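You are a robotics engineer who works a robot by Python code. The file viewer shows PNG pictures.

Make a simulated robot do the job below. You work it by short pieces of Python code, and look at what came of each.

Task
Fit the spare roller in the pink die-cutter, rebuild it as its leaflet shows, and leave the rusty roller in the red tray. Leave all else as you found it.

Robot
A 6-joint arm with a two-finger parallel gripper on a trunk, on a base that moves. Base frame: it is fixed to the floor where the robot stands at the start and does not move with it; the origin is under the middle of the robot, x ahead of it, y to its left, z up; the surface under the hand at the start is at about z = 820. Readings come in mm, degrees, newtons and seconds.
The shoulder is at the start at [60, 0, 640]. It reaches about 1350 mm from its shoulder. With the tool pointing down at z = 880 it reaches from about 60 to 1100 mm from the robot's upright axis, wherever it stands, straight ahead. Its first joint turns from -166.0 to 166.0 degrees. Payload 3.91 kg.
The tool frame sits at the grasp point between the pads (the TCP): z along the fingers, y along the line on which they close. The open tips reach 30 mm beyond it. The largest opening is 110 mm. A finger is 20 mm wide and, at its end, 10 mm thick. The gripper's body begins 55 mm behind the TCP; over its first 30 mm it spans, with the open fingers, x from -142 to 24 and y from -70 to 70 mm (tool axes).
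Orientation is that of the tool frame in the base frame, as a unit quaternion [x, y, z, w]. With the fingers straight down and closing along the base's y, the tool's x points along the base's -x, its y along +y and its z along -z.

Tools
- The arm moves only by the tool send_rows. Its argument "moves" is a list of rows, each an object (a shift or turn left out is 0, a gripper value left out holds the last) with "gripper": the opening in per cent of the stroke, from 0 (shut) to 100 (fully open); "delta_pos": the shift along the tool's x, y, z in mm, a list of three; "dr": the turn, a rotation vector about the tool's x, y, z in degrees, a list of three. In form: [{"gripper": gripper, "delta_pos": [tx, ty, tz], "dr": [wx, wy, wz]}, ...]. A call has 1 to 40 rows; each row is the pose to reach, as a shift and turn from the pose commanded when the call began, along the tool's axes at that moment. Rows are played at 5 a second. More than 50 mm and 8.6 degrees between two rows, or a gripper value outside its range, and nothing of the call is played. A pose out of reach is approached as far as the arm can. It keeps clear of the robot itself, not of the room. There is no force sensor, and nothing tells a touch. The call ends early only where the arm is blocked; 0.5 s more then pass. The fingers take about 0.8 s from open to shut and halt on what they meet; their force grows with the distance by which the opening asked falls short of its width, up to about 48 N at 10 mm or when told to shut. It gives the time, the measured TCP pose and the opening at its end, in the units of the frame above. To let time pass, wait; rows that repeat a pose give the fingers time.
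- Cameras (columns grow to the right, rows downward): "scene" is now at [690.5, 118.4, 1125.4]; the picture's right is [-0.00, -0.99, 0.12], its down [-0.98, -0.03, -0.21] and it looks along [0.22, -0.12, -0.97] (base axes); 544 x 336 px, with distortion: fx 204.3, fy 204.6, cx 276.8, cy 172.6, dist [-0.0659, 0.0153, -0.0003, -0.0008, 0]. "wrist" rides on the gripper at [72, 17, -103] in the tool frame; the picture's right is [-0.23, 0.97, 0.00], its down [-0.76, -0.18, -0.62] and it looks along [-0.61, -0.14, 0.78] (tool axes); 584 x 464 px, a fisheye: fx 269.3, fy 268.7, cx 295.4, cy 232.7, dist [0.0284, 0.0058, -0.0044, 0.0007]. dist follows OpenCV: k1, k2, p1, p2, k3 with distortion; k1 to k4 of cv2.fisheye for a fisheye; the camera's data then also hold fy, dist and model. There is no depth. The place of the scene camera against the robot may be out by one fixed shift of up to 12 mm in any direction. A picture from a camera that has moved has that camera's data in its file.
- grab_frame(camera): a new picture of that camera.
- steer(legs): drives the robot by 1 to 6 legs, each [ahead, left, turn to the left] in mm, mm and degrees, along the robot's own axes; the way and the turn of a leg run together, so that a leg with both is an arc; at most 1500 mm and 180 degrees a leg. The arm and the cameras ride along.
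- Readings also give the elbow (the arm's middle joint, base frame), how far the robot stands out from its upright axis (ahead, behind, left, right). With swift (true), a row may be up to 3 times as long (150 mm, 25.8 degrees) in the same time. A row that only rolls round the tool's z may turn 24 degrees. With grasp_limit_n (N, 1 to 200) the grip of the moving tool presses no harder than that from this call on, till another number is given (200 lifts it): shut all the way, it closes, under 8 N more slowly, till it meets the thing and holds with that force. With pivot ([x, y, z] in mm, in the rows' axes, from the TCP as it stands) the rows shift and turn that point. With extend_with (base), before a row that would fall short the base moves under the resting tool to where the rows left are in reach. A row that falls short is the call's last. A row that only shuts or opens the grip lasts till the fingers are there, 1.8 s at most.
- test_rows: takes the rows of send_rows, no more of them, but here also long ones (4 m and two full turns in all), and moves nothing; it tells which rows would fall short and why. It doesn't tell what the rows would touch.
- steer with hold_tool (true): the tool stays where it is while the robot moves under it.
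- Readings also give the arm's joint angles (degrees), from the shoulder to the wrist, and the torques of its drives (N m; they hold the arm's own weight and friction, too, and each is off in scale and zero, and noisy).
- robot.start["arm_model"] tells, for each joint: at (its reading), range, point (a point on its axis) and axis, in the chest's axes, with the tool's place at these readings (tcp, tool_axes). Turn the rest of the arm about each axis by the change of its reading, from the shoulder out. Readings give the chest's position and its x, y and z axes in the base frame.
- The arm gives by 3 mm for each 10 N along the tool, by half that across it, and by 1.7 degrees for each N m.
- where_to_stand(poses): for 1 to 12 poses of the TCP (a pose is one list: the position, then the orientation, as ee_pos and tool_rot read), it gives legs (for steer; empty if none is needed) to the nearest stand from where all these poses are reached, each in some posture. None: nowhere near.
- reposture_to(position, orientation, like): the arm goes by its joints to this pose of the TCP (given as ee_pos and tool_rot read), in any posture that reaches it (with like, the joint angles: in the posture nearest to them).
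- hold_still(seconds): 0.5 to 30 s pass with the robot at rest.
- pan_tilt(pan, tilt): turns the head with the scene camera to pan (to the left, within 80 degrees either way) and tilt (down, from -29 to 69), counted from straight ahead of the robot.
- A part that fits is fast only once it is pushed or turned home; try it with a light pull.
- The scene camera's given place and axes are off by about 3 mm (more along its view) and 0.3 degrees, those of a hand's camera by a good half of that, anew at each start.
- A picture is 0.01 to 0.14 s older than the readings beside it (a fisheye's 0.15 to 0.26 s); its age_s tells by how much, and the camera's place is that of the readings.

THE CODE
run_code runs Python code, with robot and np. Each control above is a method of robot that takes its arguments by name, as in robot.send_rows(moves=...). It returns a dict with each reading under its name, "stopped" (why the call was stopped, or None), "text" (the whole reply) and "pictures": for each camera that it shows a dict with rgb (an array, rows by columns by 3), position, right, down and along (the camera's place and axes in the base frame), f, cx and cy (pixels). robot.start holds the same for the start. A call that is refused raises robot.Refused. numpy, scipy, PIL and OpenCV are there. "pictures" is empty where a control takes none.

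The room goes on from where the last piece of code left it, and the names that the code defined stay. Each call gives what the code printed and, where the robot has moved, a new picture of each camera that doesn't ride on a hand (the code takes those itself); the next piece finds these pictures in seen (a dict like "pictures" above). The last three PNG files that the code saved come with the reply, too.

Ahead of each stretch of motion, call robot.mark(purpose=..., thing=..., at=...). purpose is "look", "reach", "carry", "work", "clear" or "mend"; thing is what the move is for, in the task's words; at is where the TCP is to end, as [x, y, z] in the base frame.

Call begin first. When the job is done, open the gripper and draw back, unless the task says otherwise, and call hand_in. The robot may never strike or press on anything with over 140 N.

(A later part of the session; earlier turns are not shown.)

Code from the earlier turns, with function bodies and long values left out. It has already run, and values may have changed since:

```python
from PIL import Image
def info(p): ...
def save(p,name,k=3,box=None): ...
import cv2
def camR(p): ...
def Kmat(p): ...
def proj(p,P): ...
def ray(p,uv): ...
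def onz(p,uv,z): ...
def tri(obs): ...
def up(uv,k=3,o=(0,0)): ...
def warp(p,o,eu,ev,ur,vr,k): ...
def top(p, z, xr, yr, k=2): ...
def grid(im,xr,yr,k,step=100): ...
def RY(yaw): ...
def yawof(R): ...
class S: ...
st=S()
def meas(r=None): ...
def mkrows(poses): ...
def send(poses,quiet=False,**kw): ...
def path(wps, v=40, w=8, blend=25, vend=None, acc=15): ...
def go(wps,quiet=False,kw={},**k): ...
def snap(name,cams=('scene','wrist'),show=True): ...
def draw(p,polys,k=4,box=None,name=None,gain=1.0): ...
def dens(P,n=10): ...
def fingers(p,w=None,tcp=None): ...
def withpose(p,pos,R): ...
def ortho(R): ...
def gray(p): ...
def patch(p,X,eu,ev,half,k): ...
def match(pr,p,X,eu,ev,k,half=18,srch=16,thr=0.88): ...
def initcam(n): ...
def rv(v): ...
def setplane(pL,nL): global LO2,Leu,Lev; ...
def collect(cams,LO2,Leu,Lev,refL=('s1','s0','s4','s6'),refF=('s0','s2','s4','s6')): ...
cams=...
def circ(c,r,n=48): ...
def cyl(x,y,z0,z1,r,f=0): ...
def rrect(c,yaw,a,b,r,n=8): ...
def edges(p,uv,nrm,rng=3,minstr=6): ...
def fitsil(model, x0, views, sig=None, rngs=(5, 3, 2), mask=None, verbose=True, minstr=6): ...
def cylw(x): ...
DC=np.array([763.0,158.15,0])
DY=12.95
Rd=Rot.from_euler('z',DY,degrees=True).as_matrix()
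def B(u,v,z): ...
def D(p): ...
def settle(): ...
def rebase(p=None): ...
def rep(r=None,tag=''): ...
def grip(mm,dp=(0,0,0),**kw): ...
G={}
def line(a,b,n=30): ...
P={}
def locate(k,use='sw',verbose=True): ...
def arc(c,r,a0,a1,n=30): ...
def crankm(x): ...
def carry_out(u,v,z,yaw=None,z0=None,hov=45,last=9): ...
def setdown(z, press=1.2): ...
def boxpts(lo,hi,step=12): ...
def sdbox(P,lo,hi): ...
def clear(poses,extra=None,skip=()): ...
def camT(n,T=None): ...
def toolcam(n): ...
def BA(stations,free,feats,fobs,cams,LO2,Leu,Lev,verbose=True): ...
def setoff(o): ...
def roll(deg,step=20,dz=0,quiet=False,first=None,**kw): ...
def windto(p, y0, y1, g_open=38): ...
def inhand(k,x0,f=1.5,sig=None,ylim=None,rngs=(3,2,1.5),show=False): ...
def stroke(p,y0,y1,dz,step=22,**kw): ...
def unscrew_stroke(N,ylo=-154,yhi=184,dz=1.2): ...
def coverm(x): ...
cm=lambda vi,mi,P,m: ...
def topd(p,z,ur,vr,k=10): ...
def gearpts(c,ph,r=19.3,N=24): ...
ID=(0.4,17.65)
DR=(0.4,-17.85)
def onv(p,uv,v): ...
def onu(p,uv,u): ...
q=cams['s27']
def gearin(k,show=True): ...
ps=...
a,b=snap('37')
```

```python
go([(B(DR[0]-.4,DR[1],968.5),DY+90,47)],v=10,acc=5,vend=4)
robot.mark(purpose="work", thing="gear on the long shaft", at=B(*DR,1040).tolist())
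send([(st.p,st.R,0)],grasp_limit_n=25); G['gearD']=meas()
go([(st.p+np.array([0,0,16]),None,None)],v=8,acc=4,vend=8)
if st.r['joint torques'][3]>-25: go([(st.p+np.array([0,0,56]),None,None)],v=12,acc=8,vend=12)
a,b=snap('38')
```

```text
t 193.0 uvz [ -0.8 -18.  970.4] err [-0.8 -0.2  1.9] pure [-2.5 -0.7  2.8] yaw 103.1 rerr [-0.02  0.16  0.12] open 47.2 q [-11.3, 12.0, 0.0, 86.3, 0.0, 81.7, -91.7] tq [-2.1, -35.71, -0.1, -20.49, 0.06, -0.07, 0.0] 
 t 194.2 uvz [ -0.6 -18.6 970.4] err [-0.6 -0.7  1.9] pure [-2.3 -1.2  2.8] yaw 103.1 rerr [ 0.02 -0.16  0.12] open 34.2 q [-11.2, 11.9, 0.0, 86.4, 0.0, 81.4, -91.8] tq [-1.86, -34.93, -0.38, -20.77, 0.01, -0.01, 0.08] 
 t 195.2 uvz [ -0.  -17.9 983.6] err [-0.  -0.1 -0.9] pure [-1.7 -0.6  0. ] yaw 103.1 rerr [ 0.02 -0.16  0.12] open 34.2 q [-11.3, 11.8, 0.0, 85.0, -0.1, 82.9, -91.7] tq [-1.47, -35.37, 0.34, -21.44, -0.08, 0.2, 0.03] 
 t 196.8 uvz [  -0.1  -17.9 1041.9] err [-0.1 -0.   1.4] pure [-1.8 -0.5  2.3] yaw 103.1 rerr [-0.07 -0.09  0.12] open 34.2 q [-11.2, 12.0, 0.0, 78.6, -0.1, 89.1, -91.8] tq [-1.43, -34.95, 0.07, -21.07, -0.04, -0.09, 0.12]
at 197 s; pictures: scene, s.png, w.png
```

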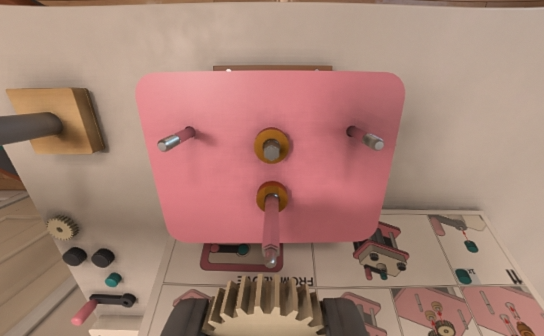

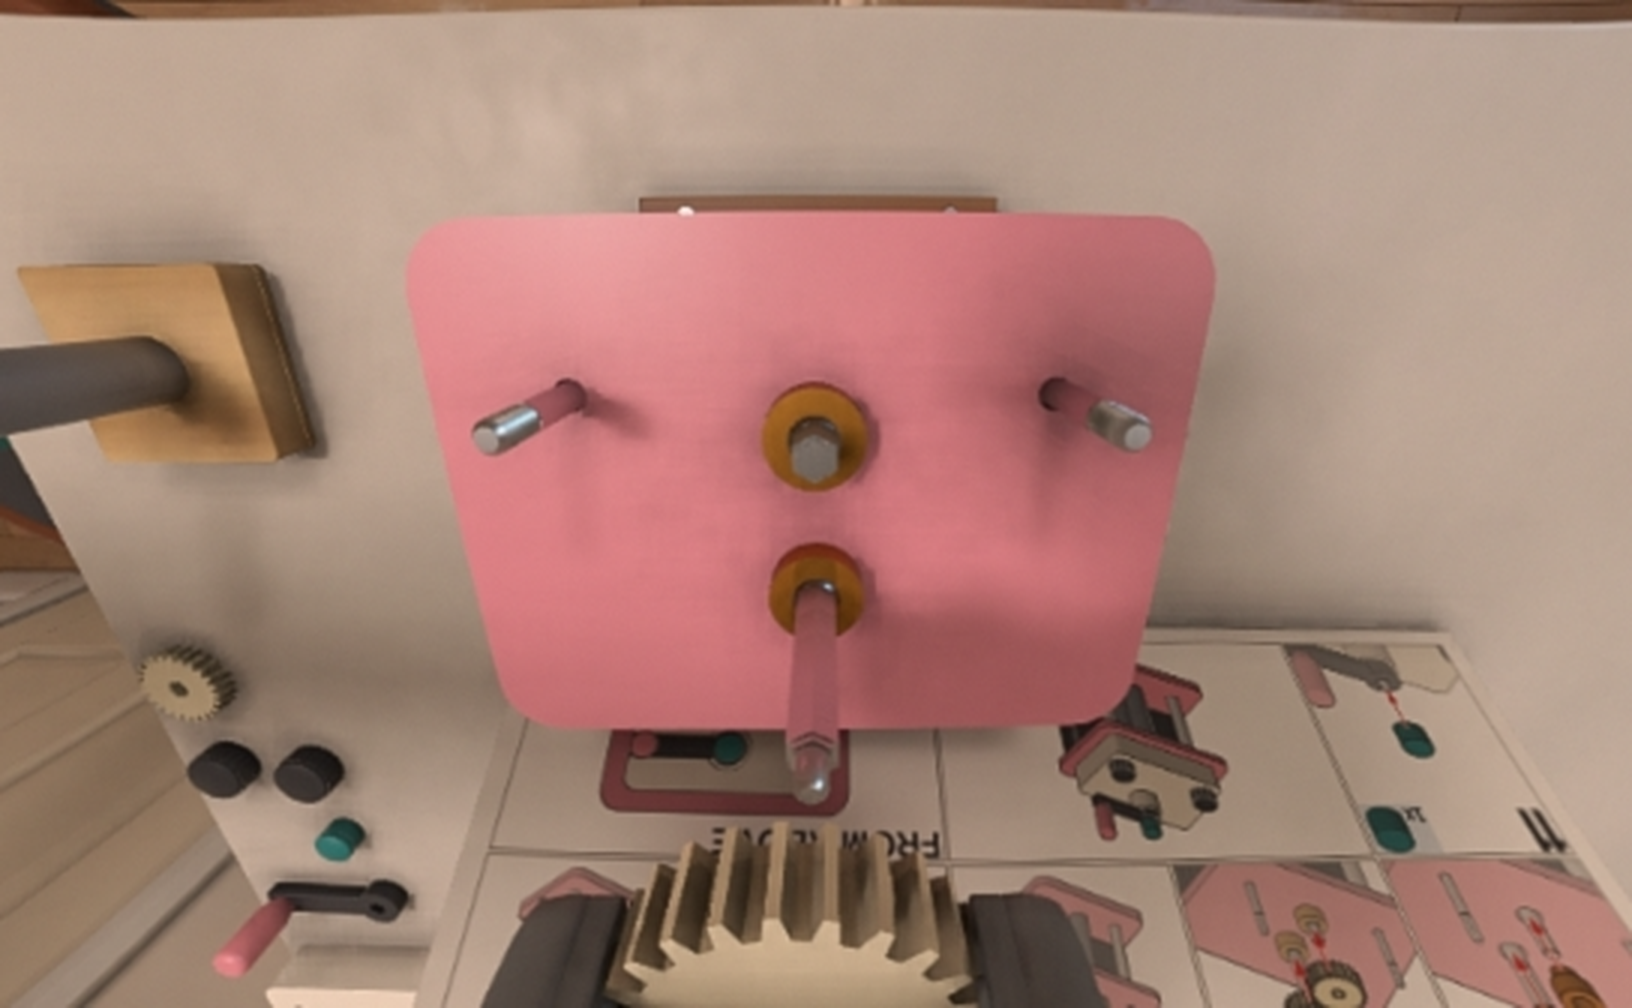

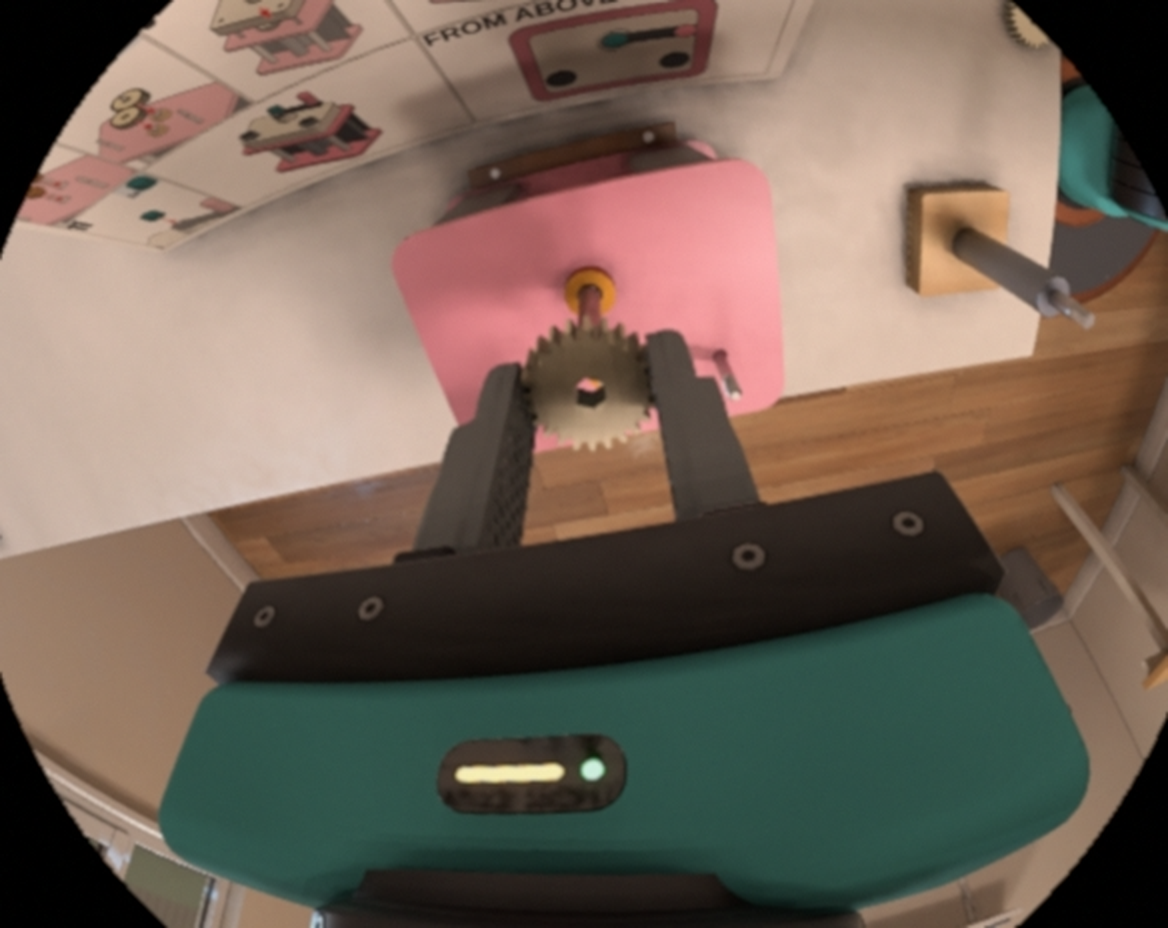

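```python
for k in('36','37','38'): locate(k,'s')
Vb=[cams[n] for n in('s36','s37','s38')]
def bushm(x): 
    return [(arc(B(x[0],x[1],x[3]),x[4],-30,210),'curve'),(arc(B(x[0],x[1],x[2]),x[4],55,125),'curve')]
xb1=fitsil(bushm,[0.4,17.65,930,937,10],Vb,sig=[2,2,.3,3,1],rngs=(3,2,1.5),minstr=3)
xb2=fitsil(bushm,[0.4,-17.85,930,937,10],Vb[2:],sig=[2,.3,.3,3,1],rngs=(3,2,1.5),minstr=3)
draw(cams['s38'],[m[0] for m in bushm(xb1)+bushm(xb2)],9,(235,115,310,225),'a.png',1.3)
robot.mark(purpose="carry", thing="gear from the long shaft", at=B(-262,-130,852).tolist())
ps=path([(B(-130,-35,1042),DY+60,None),(B(-268,-105,990),DY+15,None),(B(-260,-130,900),DY,None),(B(-260,-130,861),DY,None)],v=45,w=8.2,blend=40,vend=10)
print(len(ps),clear(ps,skip=('table',))); send(ps)
setdown(852.2,0.6); P['gearD']=meas()
robot.mark(purpose="clear", thing="gear from the long shaft", at=B(-260,-130,900).tolist())
grip(47)
robot.mark(purpose="reach", thing="bush on the short shaft", at=B(*ID,961).tolist())
ps=path([(B(-260,-130,905),DY,47),(B(-262,-100,995),DY+15,42),(B(-120,-10,1035),DY+60,36),(B(*ID,1028),DY+90,33),(B(*ID,985),DY+90,32)],v=45,w=8.2,blend=30,vend=10)
print(len(ps),clear(ps,skip=('table',))); send(ps)
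a,b=snap('39',show=False)
```

```text
locate 36 [   0.6    15.7  1014.56] d [0.42 0.19 0.06] [ 0.01 -0.03  0.04] {'s': (2, 0.14)}
locate 37 [  1.05 -17.74 991.1 ] d [0. 0. 0.] [0. 0. 0.] {}
locate 38 [  -0.17  -19.16 1042.24] d [-0.06 -1.28  0.34] [-0.12  0.06  0.03] {'s': (30, 0.14)}
[  0.87  18.28 930.37 937.33  10.37] [(27, 0.66), (12, 0.73), (53, 0.23), (17, 0.12), (30, 0.7), (5, 1.06)]
[  0.41 -18.03 930.1  937.46  10.38] [(28, 0.11), (10, 0.14)]
15 [(('fing', 'shaft'), 17), (('head', 'leaf'), 17), (('fing', 'rodN'), 57), (('body', 'spare'), 62), (('head', 'shaft'), 65), (('head', 'spare'), 70)]
 t 201.0 uvz [-260.1 -128.6  861. ] err [-0.1  1.4  0. ] pure [-1.8  0.9  0.9] yaw 13.0 rerr [ 0.01 -0.11  0.02] open 34.2 q [3.1, -9.1, 0.0, 121.3, 0.0, 67.5, -16.0] tq [-2.3, -13.83, -0.78, -21.18, -0.13, -0.04, 0.06] 
 t 202.0 uvz [-259.9 -131.3  852.6] err [ 0.1 -1.3  1. ] pure [-1.6 -1.8  1.9] yaw 13.0 rerr [ 0.01 -0.11  0.02] open 34.2 q [3.3, -8.8, 0.0, 122.1, 0.0, 66.5, -16.2] tq [-1.18, -15.05, -0.79, -20.45, 0.02, -0.07, 0.02] 
 t 202.5 uvz [-260.7 -129.2  854.1] err [-0.7  0.8  2.5] pure [-2.4  0.3  3.4] yaw 13.0 rerr [ 0.01 -0.11  0.02] open 47.1 q [3.2, -8.9, 0.0, 122.1, 0.0, 66.6, -16.1] tq [-0.95, -14.36, -0.53, -20.1, 0.01, -0.07, -0.08] 
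17 [(('fing', 'shaft'), 12), (('head', 'leaf'), 16), (('fing', 'rodF'), 20), (('fing', 'rodN'), 20), (('fing', 'dc'), 25), (('body', 'shaft'), 46)]
 t 207.0 uvz [  1.4  17.9 986.1] err [1.  0.2 1.1] pure [-0.7 -0.3  2. ] yaw 102.9 rerr [ 0.25 -0.05 -0.04] open 32.9 q [-14.1, 12.0, 0.0, 84.4, 0.1, 83.4, -88.9] tq [-1.78, -35.62, -0.38, -20.41, 0.06, 0.06, -0.01]
at 207 s; pictures: scene, a.png
```

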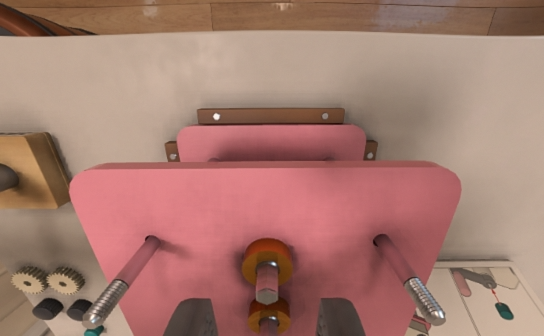

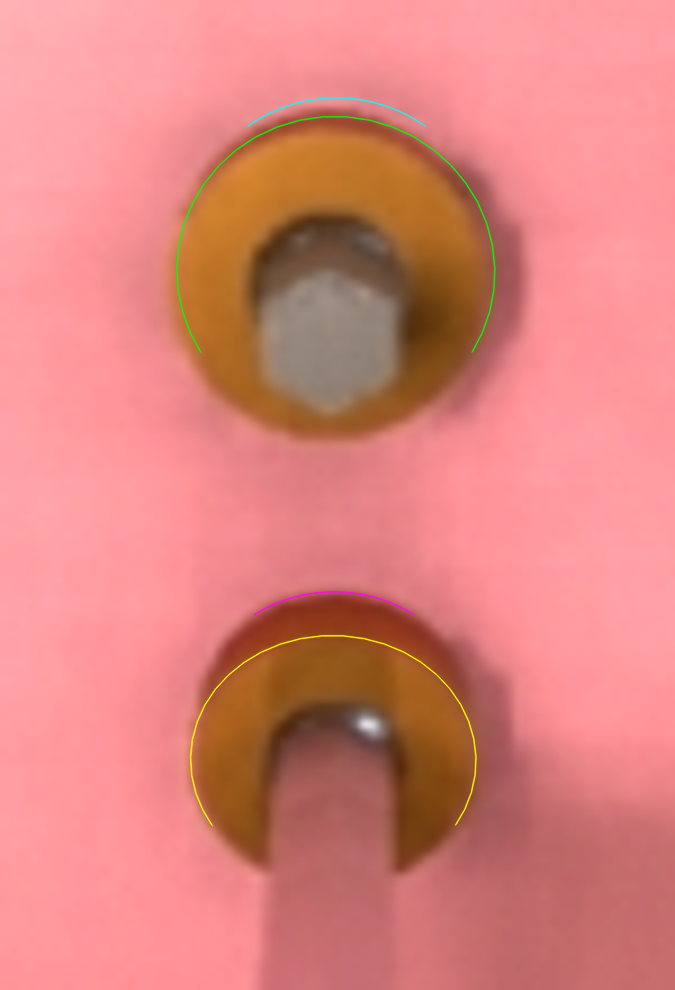

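```python
setoff((-1.7,-0.5,1.6))
go([(B(*ID,961.0),DY+90,31)],v=10,acc=5,vend=3)
robot.mark(purpose="work", thing="bush on the short shaft", at=B(*ID,1010).tolist())
send([(st.p,st.R,0)],grasp_limit_n=25); G['bushI']=meas()
a,b=snap('40',show=False)
go([(st.p+np.array([0,0,12]),None,None)],v=6,acc=3,vend=6)
if st.r['joint torques'][3]>-25: go([(st.p+np.array([0,0,38]),None,None)],v=14,acc=8,vend=12)
a,b=snap('41')
```

```text
t 208.4 uvz [  1.3  17.6 959.9] err [ 0.9 -0.  -1.1] pure [-0.8 -0.5  0.5] yaw 102.9 rerr [ 0.07  0.09 -0.04] open 31.6 q [-14.1, 12.1, 0.0, 87.0, 0.1, 80.8, -88.8] tq [-1.78, -35.64, 0.39, -20.66, 0.03, 0.0, 0.01] 
 t 209.4 uvz [  1.3  17.5 960.1] err [ 0.9 -0.1 -0.9] pure [-0.8 -0.6  0.7] yaw 102.9 rerr [-0.11  0.23 -0.04] open 20.2 q [-14.2, 12.2, 0.0, 86.9, 0.0, 81.0, -88.7] tq [-1.91, -34.92, -0.67, -20.46, 0.05, 0.09, -0.06] 
 t 210.4 uvz [  0.1  17.9 971.9] err [-0.3  0.2 -1.1] pure [-2.  -0.3  0.5] yaw 102.9 rerr [ 0.05  0.25 -0.04] open 20.2 q [-14.1, 11.9, 0.0, 86.1, 0.0, 82.0, -88.8] tq [-0.75, -35.41, -0.11, -21.06, -0.06, 0.15, 0.05] 
 t 211.6 uvz [  -0.2   18.  1010.9] err [-0.6  0.3 -0.1] pure [-2.3 -0.2  1.5] yaw 102.9 rerr [-0.11  0.23 -0.04] open 20.2 q [-14.2, 11.9, 0.0, 82.0, 0.0, 86.2, -88.7] tq [-1.91, -35.28, -0.49, -20.78, -0.05, 0.15, 0.09]
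at 212 s; pictures: scene, s.png, w.png
```

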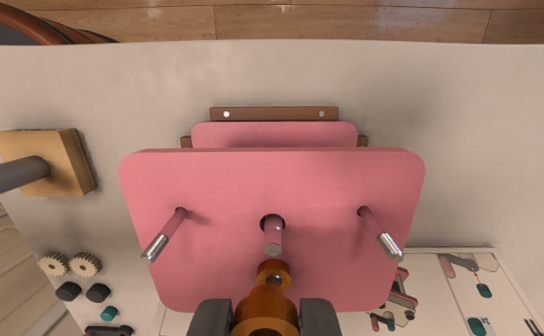

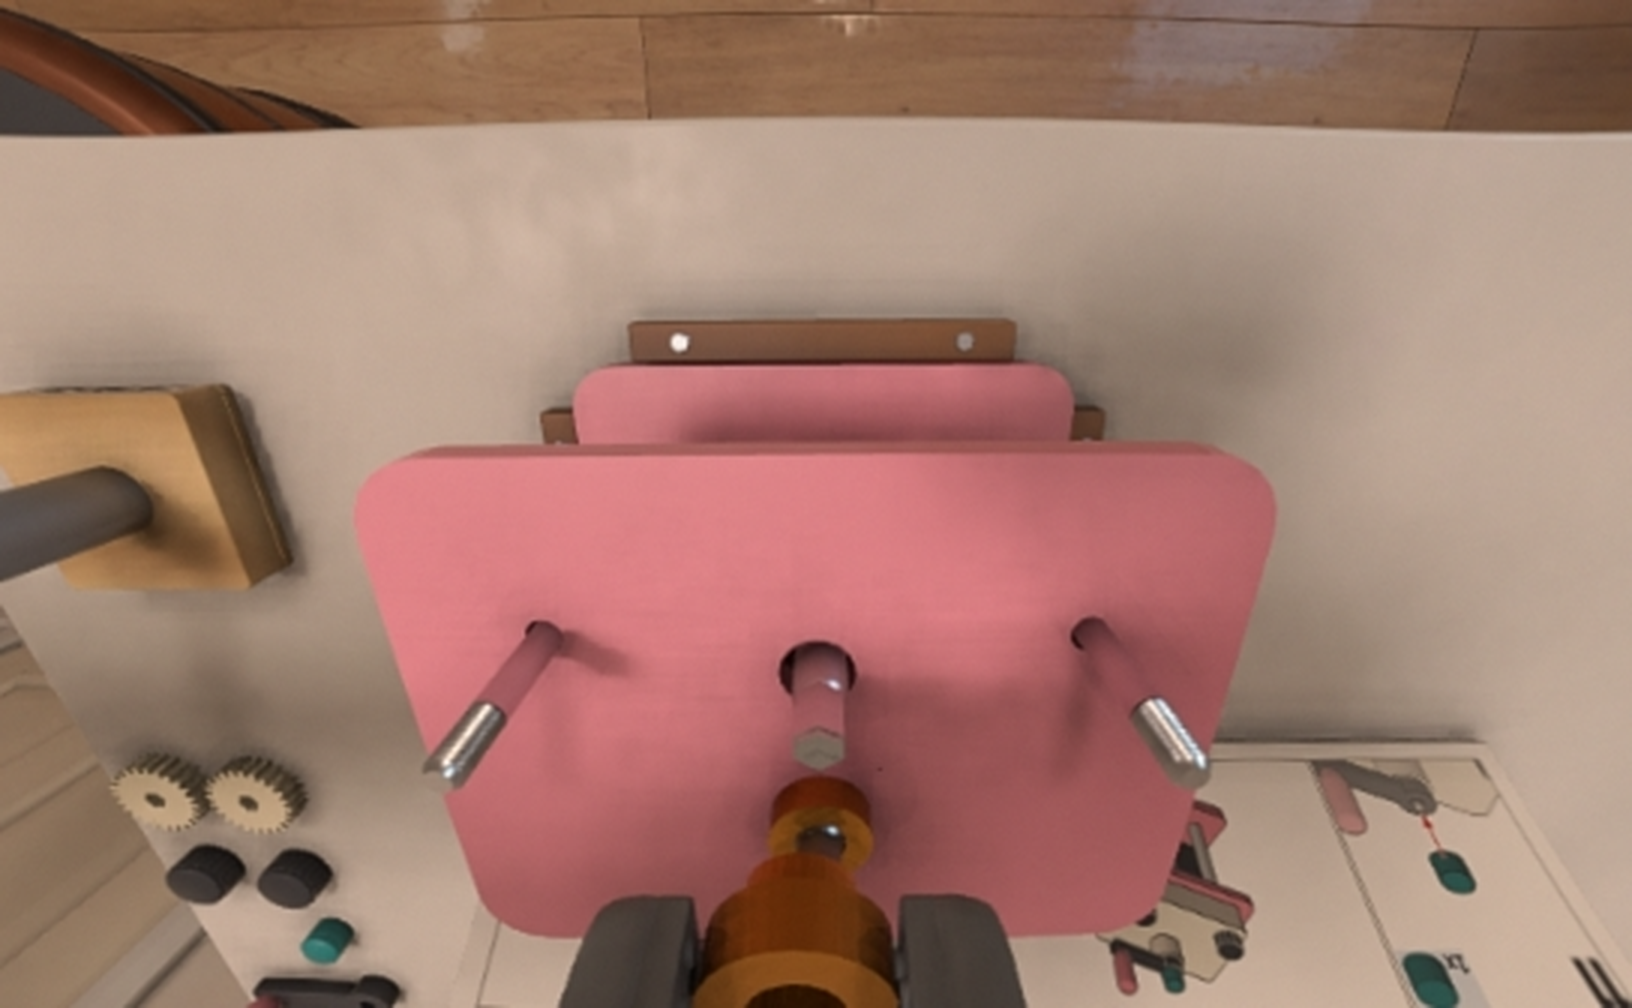

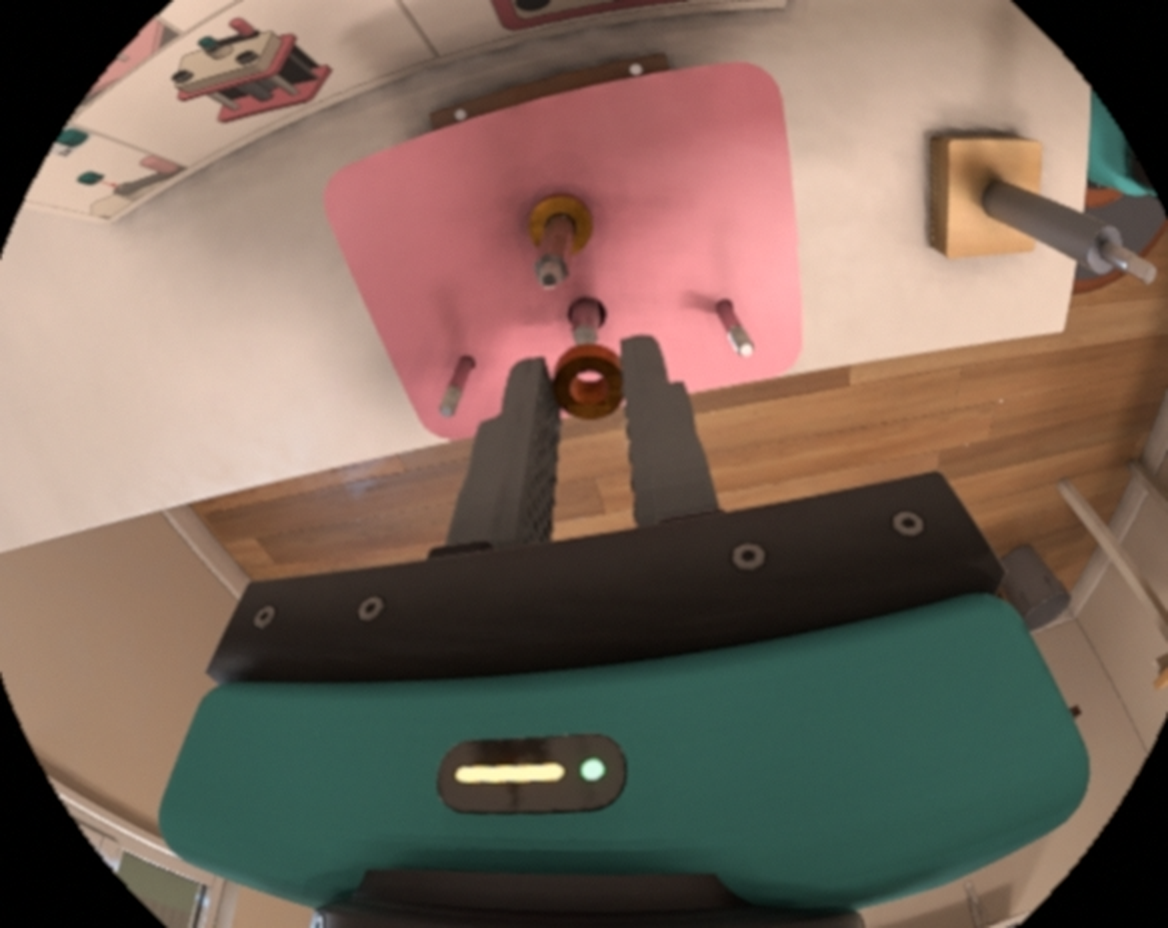

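```python
def arc0(c,r,a0,a1,n=30):
    a=np.radians(np.linspace(a0,a1,n)); return np.array(c,float)+r*np.stack([np.cos(a),np.sin(a),0*a],1)
def bushh(x):
    cx,cy,zt,hf,hs,rf,rs,rb=x
    return [(arc0((cx,cy,zt),rf,-55,55),'curve'),(arc0((cx,cy,zt-hf),rf,-55,55),'curve'),(arc0((cx,cy,zt-hf-hs),rs,-60,60),'curve'),(circ((cx,cy,zt),rb),'curve'),(arc0((cx,cy,zt-hf),rf,130,230),'curve')]
def bushfit(k,x0,sig,rngs=(5,3,2,1.5)):
    tv=[toolcam('s'+k),toolcam('w'+k)]
    x=fitsil(bushh,x0,tv,sig=sig,rngs=rngs,minstr=2.5,mask=lambda vi,mi,P,m:np.full(len(P),(mi in(0,1,2,3)) if vi==0 else (mi in(0,3,4))))
    pol=[m[0] for m in bushh(x)]
    a=draw(tv[0],pol,8,(210,265,330,336),gain=2); b=draw(tv[1],pol,12,(255,160,335,220),gain=2); Image.fromarray(np.vstack([a,b])).save('a.png')
    return x
xbh=bushfit('41',[0,0,-23.3,7.2,8,10.4,7,5],[3,3,3,1,3,.5,1,1])
```

```text
[  0.18   0.14 -23.57   7.58   9.73  10.28   6.41   5.15] [(32, 0.09), (25, 0.1), (12, 0.6), (16, 0.24), 0, (17, 0.14), 0, 0, (26, 0.39), (16, 0.29)]
at 212 s; pictures: a.png
```

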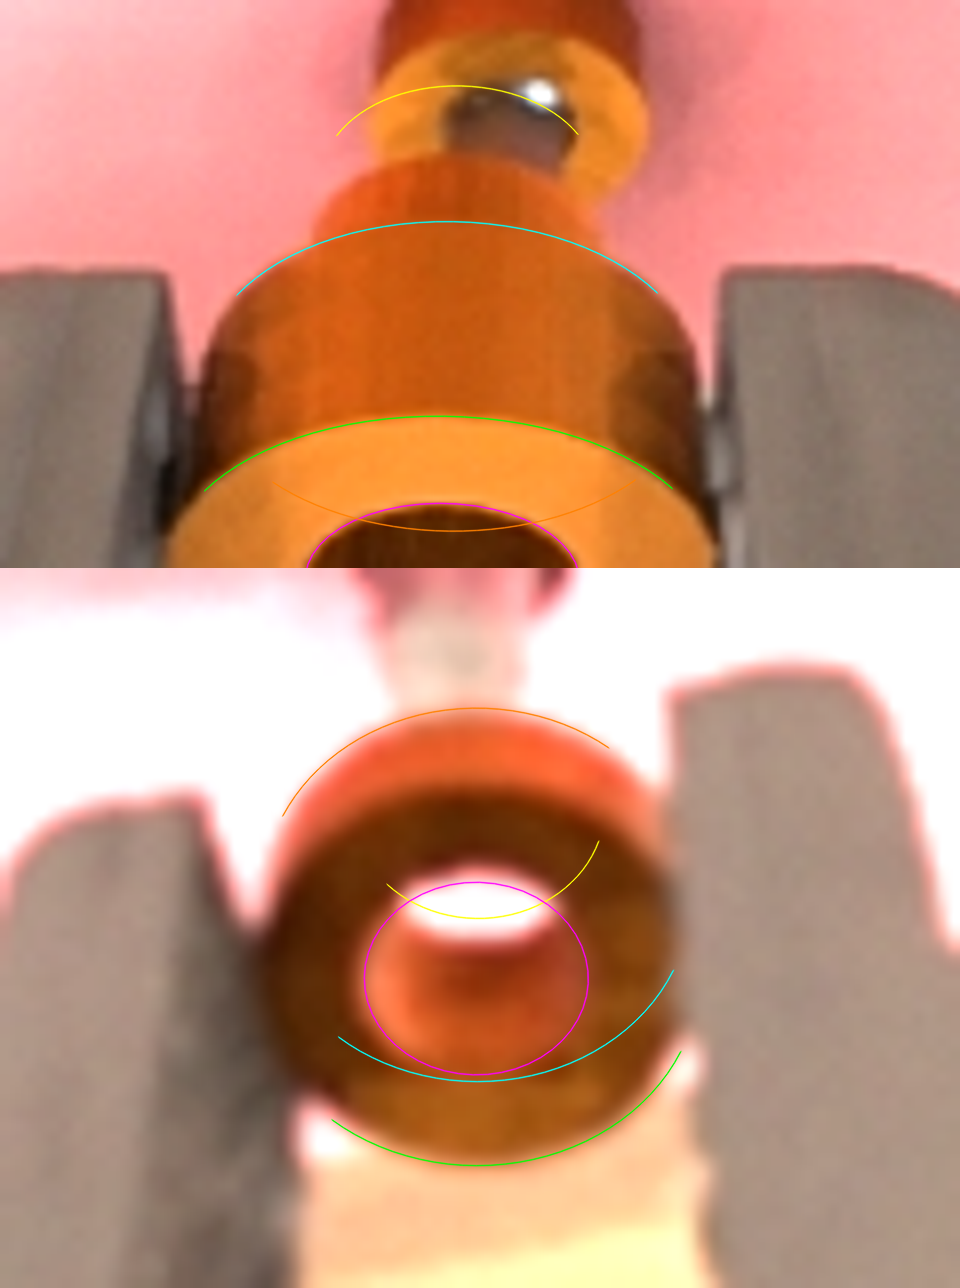

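```python
xbh=bushfit('41',[0.1,0.1,-23.55,7.5,5.5,10.3,7,5.2],[3,3,3,1,3,.5,1,1],rngs=(2.5,2,1.5))
zb=820.2-(xbh[2]-xbh[3]-xbh[4]); print(zb)
robot.mark(purpose="carry", thing="bush from the short shaft", at=B(-305,-78,zb).tolist())
ps=path([(B(-30,20,1032),DY+85,None),(B(-150,-15,1035),DY+55,None),(B(-290,-75,985),DY+10,None),(B(-305,-78,910),DY,None),(B(-305,-78,zb+9),DY,None)],v=45,w=8.2,blend=40,vend=10)
print(len(ps),clear(ps,skip=('table',))); send(ps)
setdown(zb,0.8); P['bushI']=meas()
a,b=snap('42',show=False); save(a,'s.png',5,(170,240,380,336))
```

```text
[  0.18   0.14 -23.57   7.58   6.07  10.28   6.56   5.15] [(32, 0.1), (25, 0.09), (16, 0.14), (16, 0.25), 0, (17, 0.15), 0, 0, (26, 0.38), (16, 0.29)]
857.423482572319
16 [(('fing', 'shaft'), 21), (('body', 'spare'), 31), (('fing', 'rodN'), 35), (('head', 'spare'), 38), (('fing', 'spare'), 48), (('fing', 'rodF'), 54)]
 t 215.2 uvz [-305.   -79.6  866.1] err [-0.  -1.6 -0.3] pure [-1.7 -2.1  1.3] yaw 13.2 rerr [-0.01  0.11  0.26] open 20.2 q [-1.7, -14.6, 0.0, 125.5, 0.0, 69.1, -11.6] tq [-1.21, -9.08, -0.15, -20.47, -0.09, -0.06, 0.06] 
 t 216.3 uvz [-304.6  -79.9  857.9] err [ 0.4 -1.9  1. ] pure [-1.3 -2.4  2.6] yaw 13.2 rerr [-0.01  0.11  0.26] open 20.2 q [-1.6, -14.3, 0.0, 126.3, 0.0, 68.0, -11.6] tq [-0.83, -8.63, -0.35, -20.55, -0.08, -0.12, -0.11]
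at 216 s; pictures: scene, a.png, s.png
```

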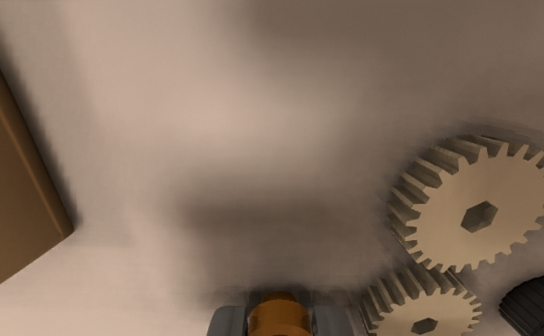

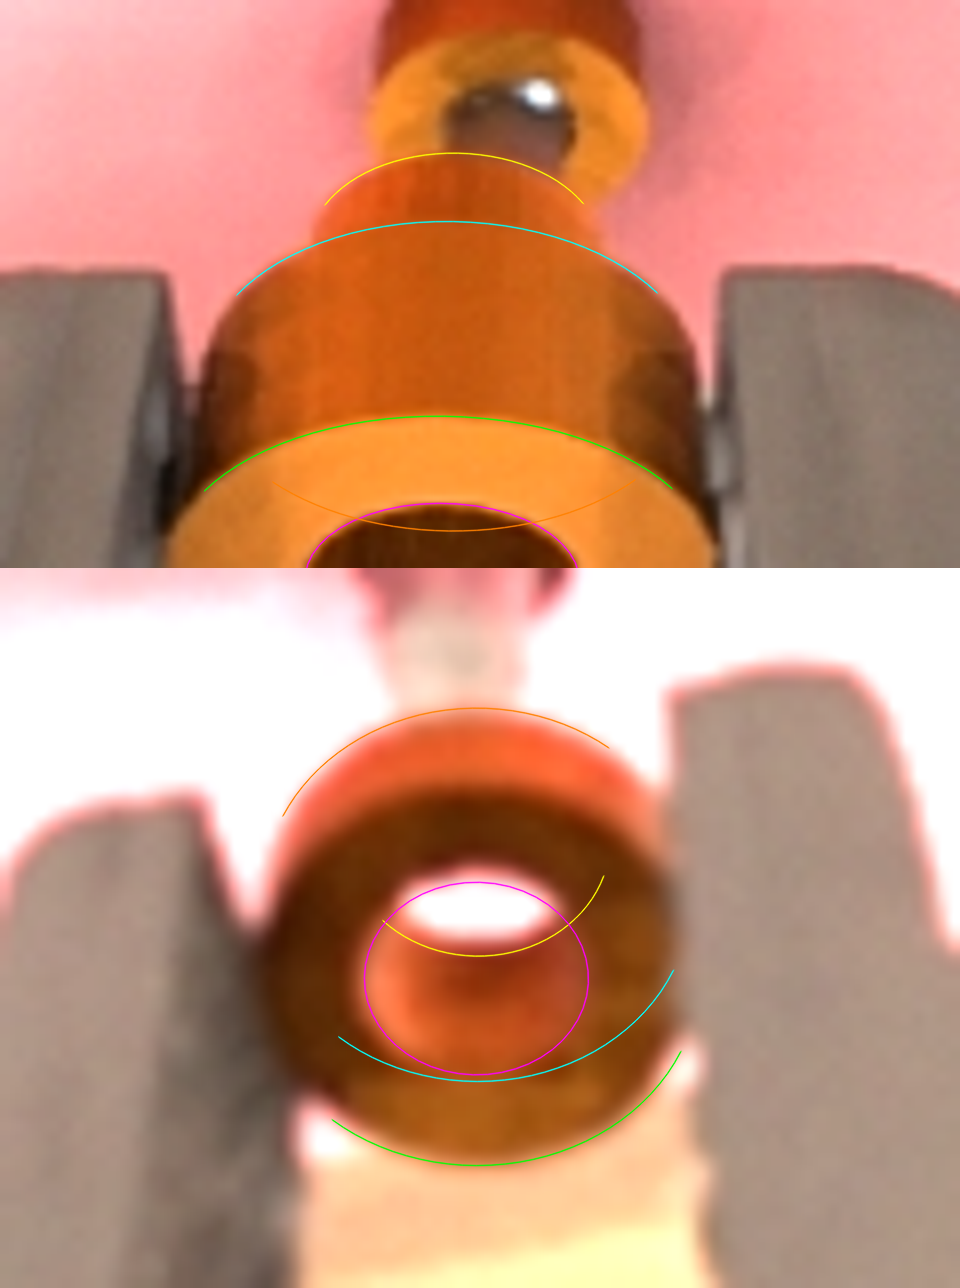

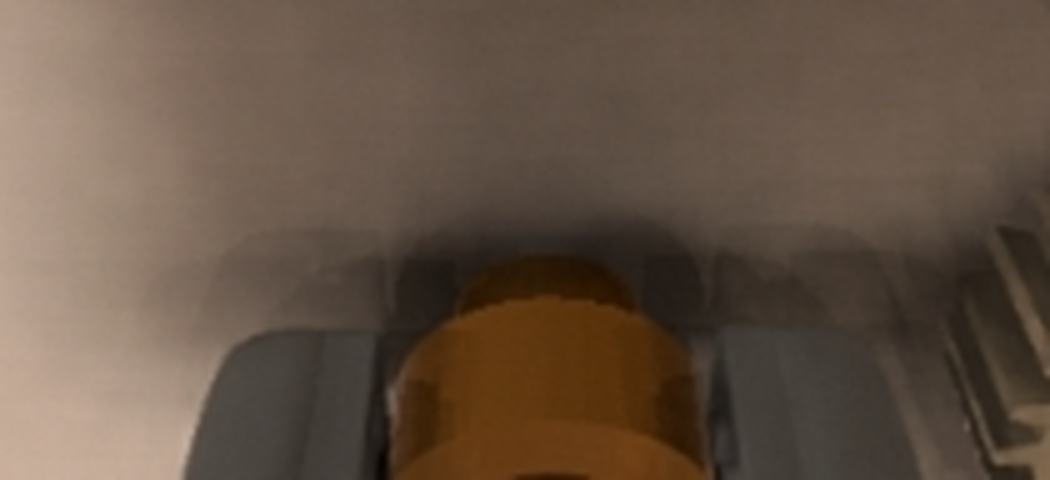

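```python
go([(st.p+np.array([0,0,-1.4]),None,None)],v=4,acc=4); P['bushI']=meas()
robot.mark(purpose="clear", thing="bush from the short shaft", at=B(-305,-78,900).tolist())
grip(32)
robot.mark(purpose="reach", thing="bush on the long shaft", at=B(*DR,961).tolist())
ps=path([(B(-305,-78,910),DY,32),(B(-290,-75,995),DY+12,32),(B(-130,-30,1040),DY+60,32),(B(*DR,1040),DY+90,32),(B(*DR,1000),DY+90,32),(B(*DR,972),DY+90,31)],v=45,w=8.2,blend=20,vend=8)
print(len(ps),clear(ps,skip=('table',))); send(ps)
e=Rd.T@(meas()[0]-st.p)
go([(B(DR[0],DR[1],960.8-0.5*e[2]),DY+90,31)],v=5,acc=4,vend=3)
robot.mark(purpose="work", thing="bush on the long shaft", at=B(*DR,1045).tolist())
send([(st.p,st.R,0)],grasp_limit_n=25); G['bushD']=meas()
go([(st.p+np.array([0,0,12]),None,None)],v=6,acc=3,vend=6)
if st.r['joint torques'][3]>-25: go([(st.p+np.array([0,0,72]),None,None)],v=14,acc=8,vend=12)
a,b=snap('43')
xbh2=bushfit('43',[0.1,0.1,-23.55,7.58,6.07,10.28,6.56,5.15],[3,3,3,.1,.1,.1,.1,.1],rngs=(3,2,1.5))
```

```text
t 216.9 uvz [-305.5  -79.3  857.8] err [-0.5 -1.3  2.3] pure [-2.2 -1.8  3.9] yaw 13.2 rerr [0.   0.   0.26] open 20.2 q [-1.7, -14.3, 0.0, 126.4, 0.0, 67.9, -11.6] tq [-2.45, -8.71, -0.7, -18.33, 0.1, -0.07, 0.16] 
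 t 217.5 uvz [-304.8  -80.   855.7] err [ 0.2 -2.   0.2] pure [-1.5 -2.5  1.8] yaw 12.7 rerr [-0.01  0.11 -0.21] open 32.0 q [-1.6, -14.3, 0.0, 126.5, 0.0, 67.8, -11.1] tq [-1.06, -8.9, -1.13, -20.85, 0.03, 0.06, 0.0] 
18 [(('fing', 'shaft'), 10), (('fing', 'dc'), 12), (('head', 'rodF'), 20), (('head', 'rodN'), 21), (('body', 'spare'), 31), (('fing', 'rodF'), 33)]
 t 221.5 uvz [  1.4 -16.7 971.1] err [ 1.   1.2 -0.9] pure [-0.7  0.7  0.7] yaw 102.6 rerr [-0.14 -0.18 -0.36] open 32.0 q [-11.3, 12.0, 0.0, 86.1, -0.2, 81.6, -91.3] tq [-0.98, -35.48, -0.27, -21.23, 0.05, 0.05, -0.11] 
 t 222.4 uvz [  1.8 -17.5 960.6] err [ 1.4  0.3 -0.6] pure [-0.3 -0.2  1. ] yaw 102.6 rerr [-0.23 -0.11 -0.36] open 32.0 q [-11.3, 12.0, 0.0, 87.1, -0.2, 80.6, -91.3] tq [-1.01, -36.12, -0.09, -21.2, 0.02, -0.06, 0.0] 
 t 223.6 uvz [ -0.1 -17.4 960.8] err [-0.5  0.5 -0.5] pure [-2.2 -0.   1.1] yaw 103.0 rerr [0.07 0.09 0.03] open 19.7 q [-11.2, 12.1, 0.0, 86.9, 0.0, 80.8, -91.7] tq [-2.4, -34.71, -0.46, -20.83, -0.06, -0.04, 0.03] 
 t 224.6 uvz [  1.4 -18.2 971.1] err [ 1.  -0.4 -2.1] pure [-0.7 -0.9 -0.5] yaw 103.0 rerr [0.07 0.09 0.03] open 19.7 q [-11.2, 12.0, 0.0, 85.9, 0.0, 81.9, -91.7] tq [-1.55, -35.91, 0.07, -21.67, 0.02, 0.1, 0.03] 
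 t 226.2 uvz [  -0.8  -19.5 1046.7] err [-1.2 -1.6  1.5] pure [-2.9 -2.1  3.1] yaw 103.0 rerr [ 0.09 -0.07  0.03] open 19.7 q [-11.2, 12.0, 0.0, 78.2, 0.0, 89.7, -91.8] tq [-2.23, -35.07, -0.35, -21.6, -0.01, 0.03, 0.07] 
[  0.86   0.19 -23.74   7.54   6.06  10.31   6.56   5.16] [(32, 0.13), (20, 0.19), (13, 0.13), (19, 0.21), 0, (17, 0.13), 0, 0, (24, 0.42), (14, 0.28)]
at 226 s; pictures: scene, s.png, w.png, a.png
```

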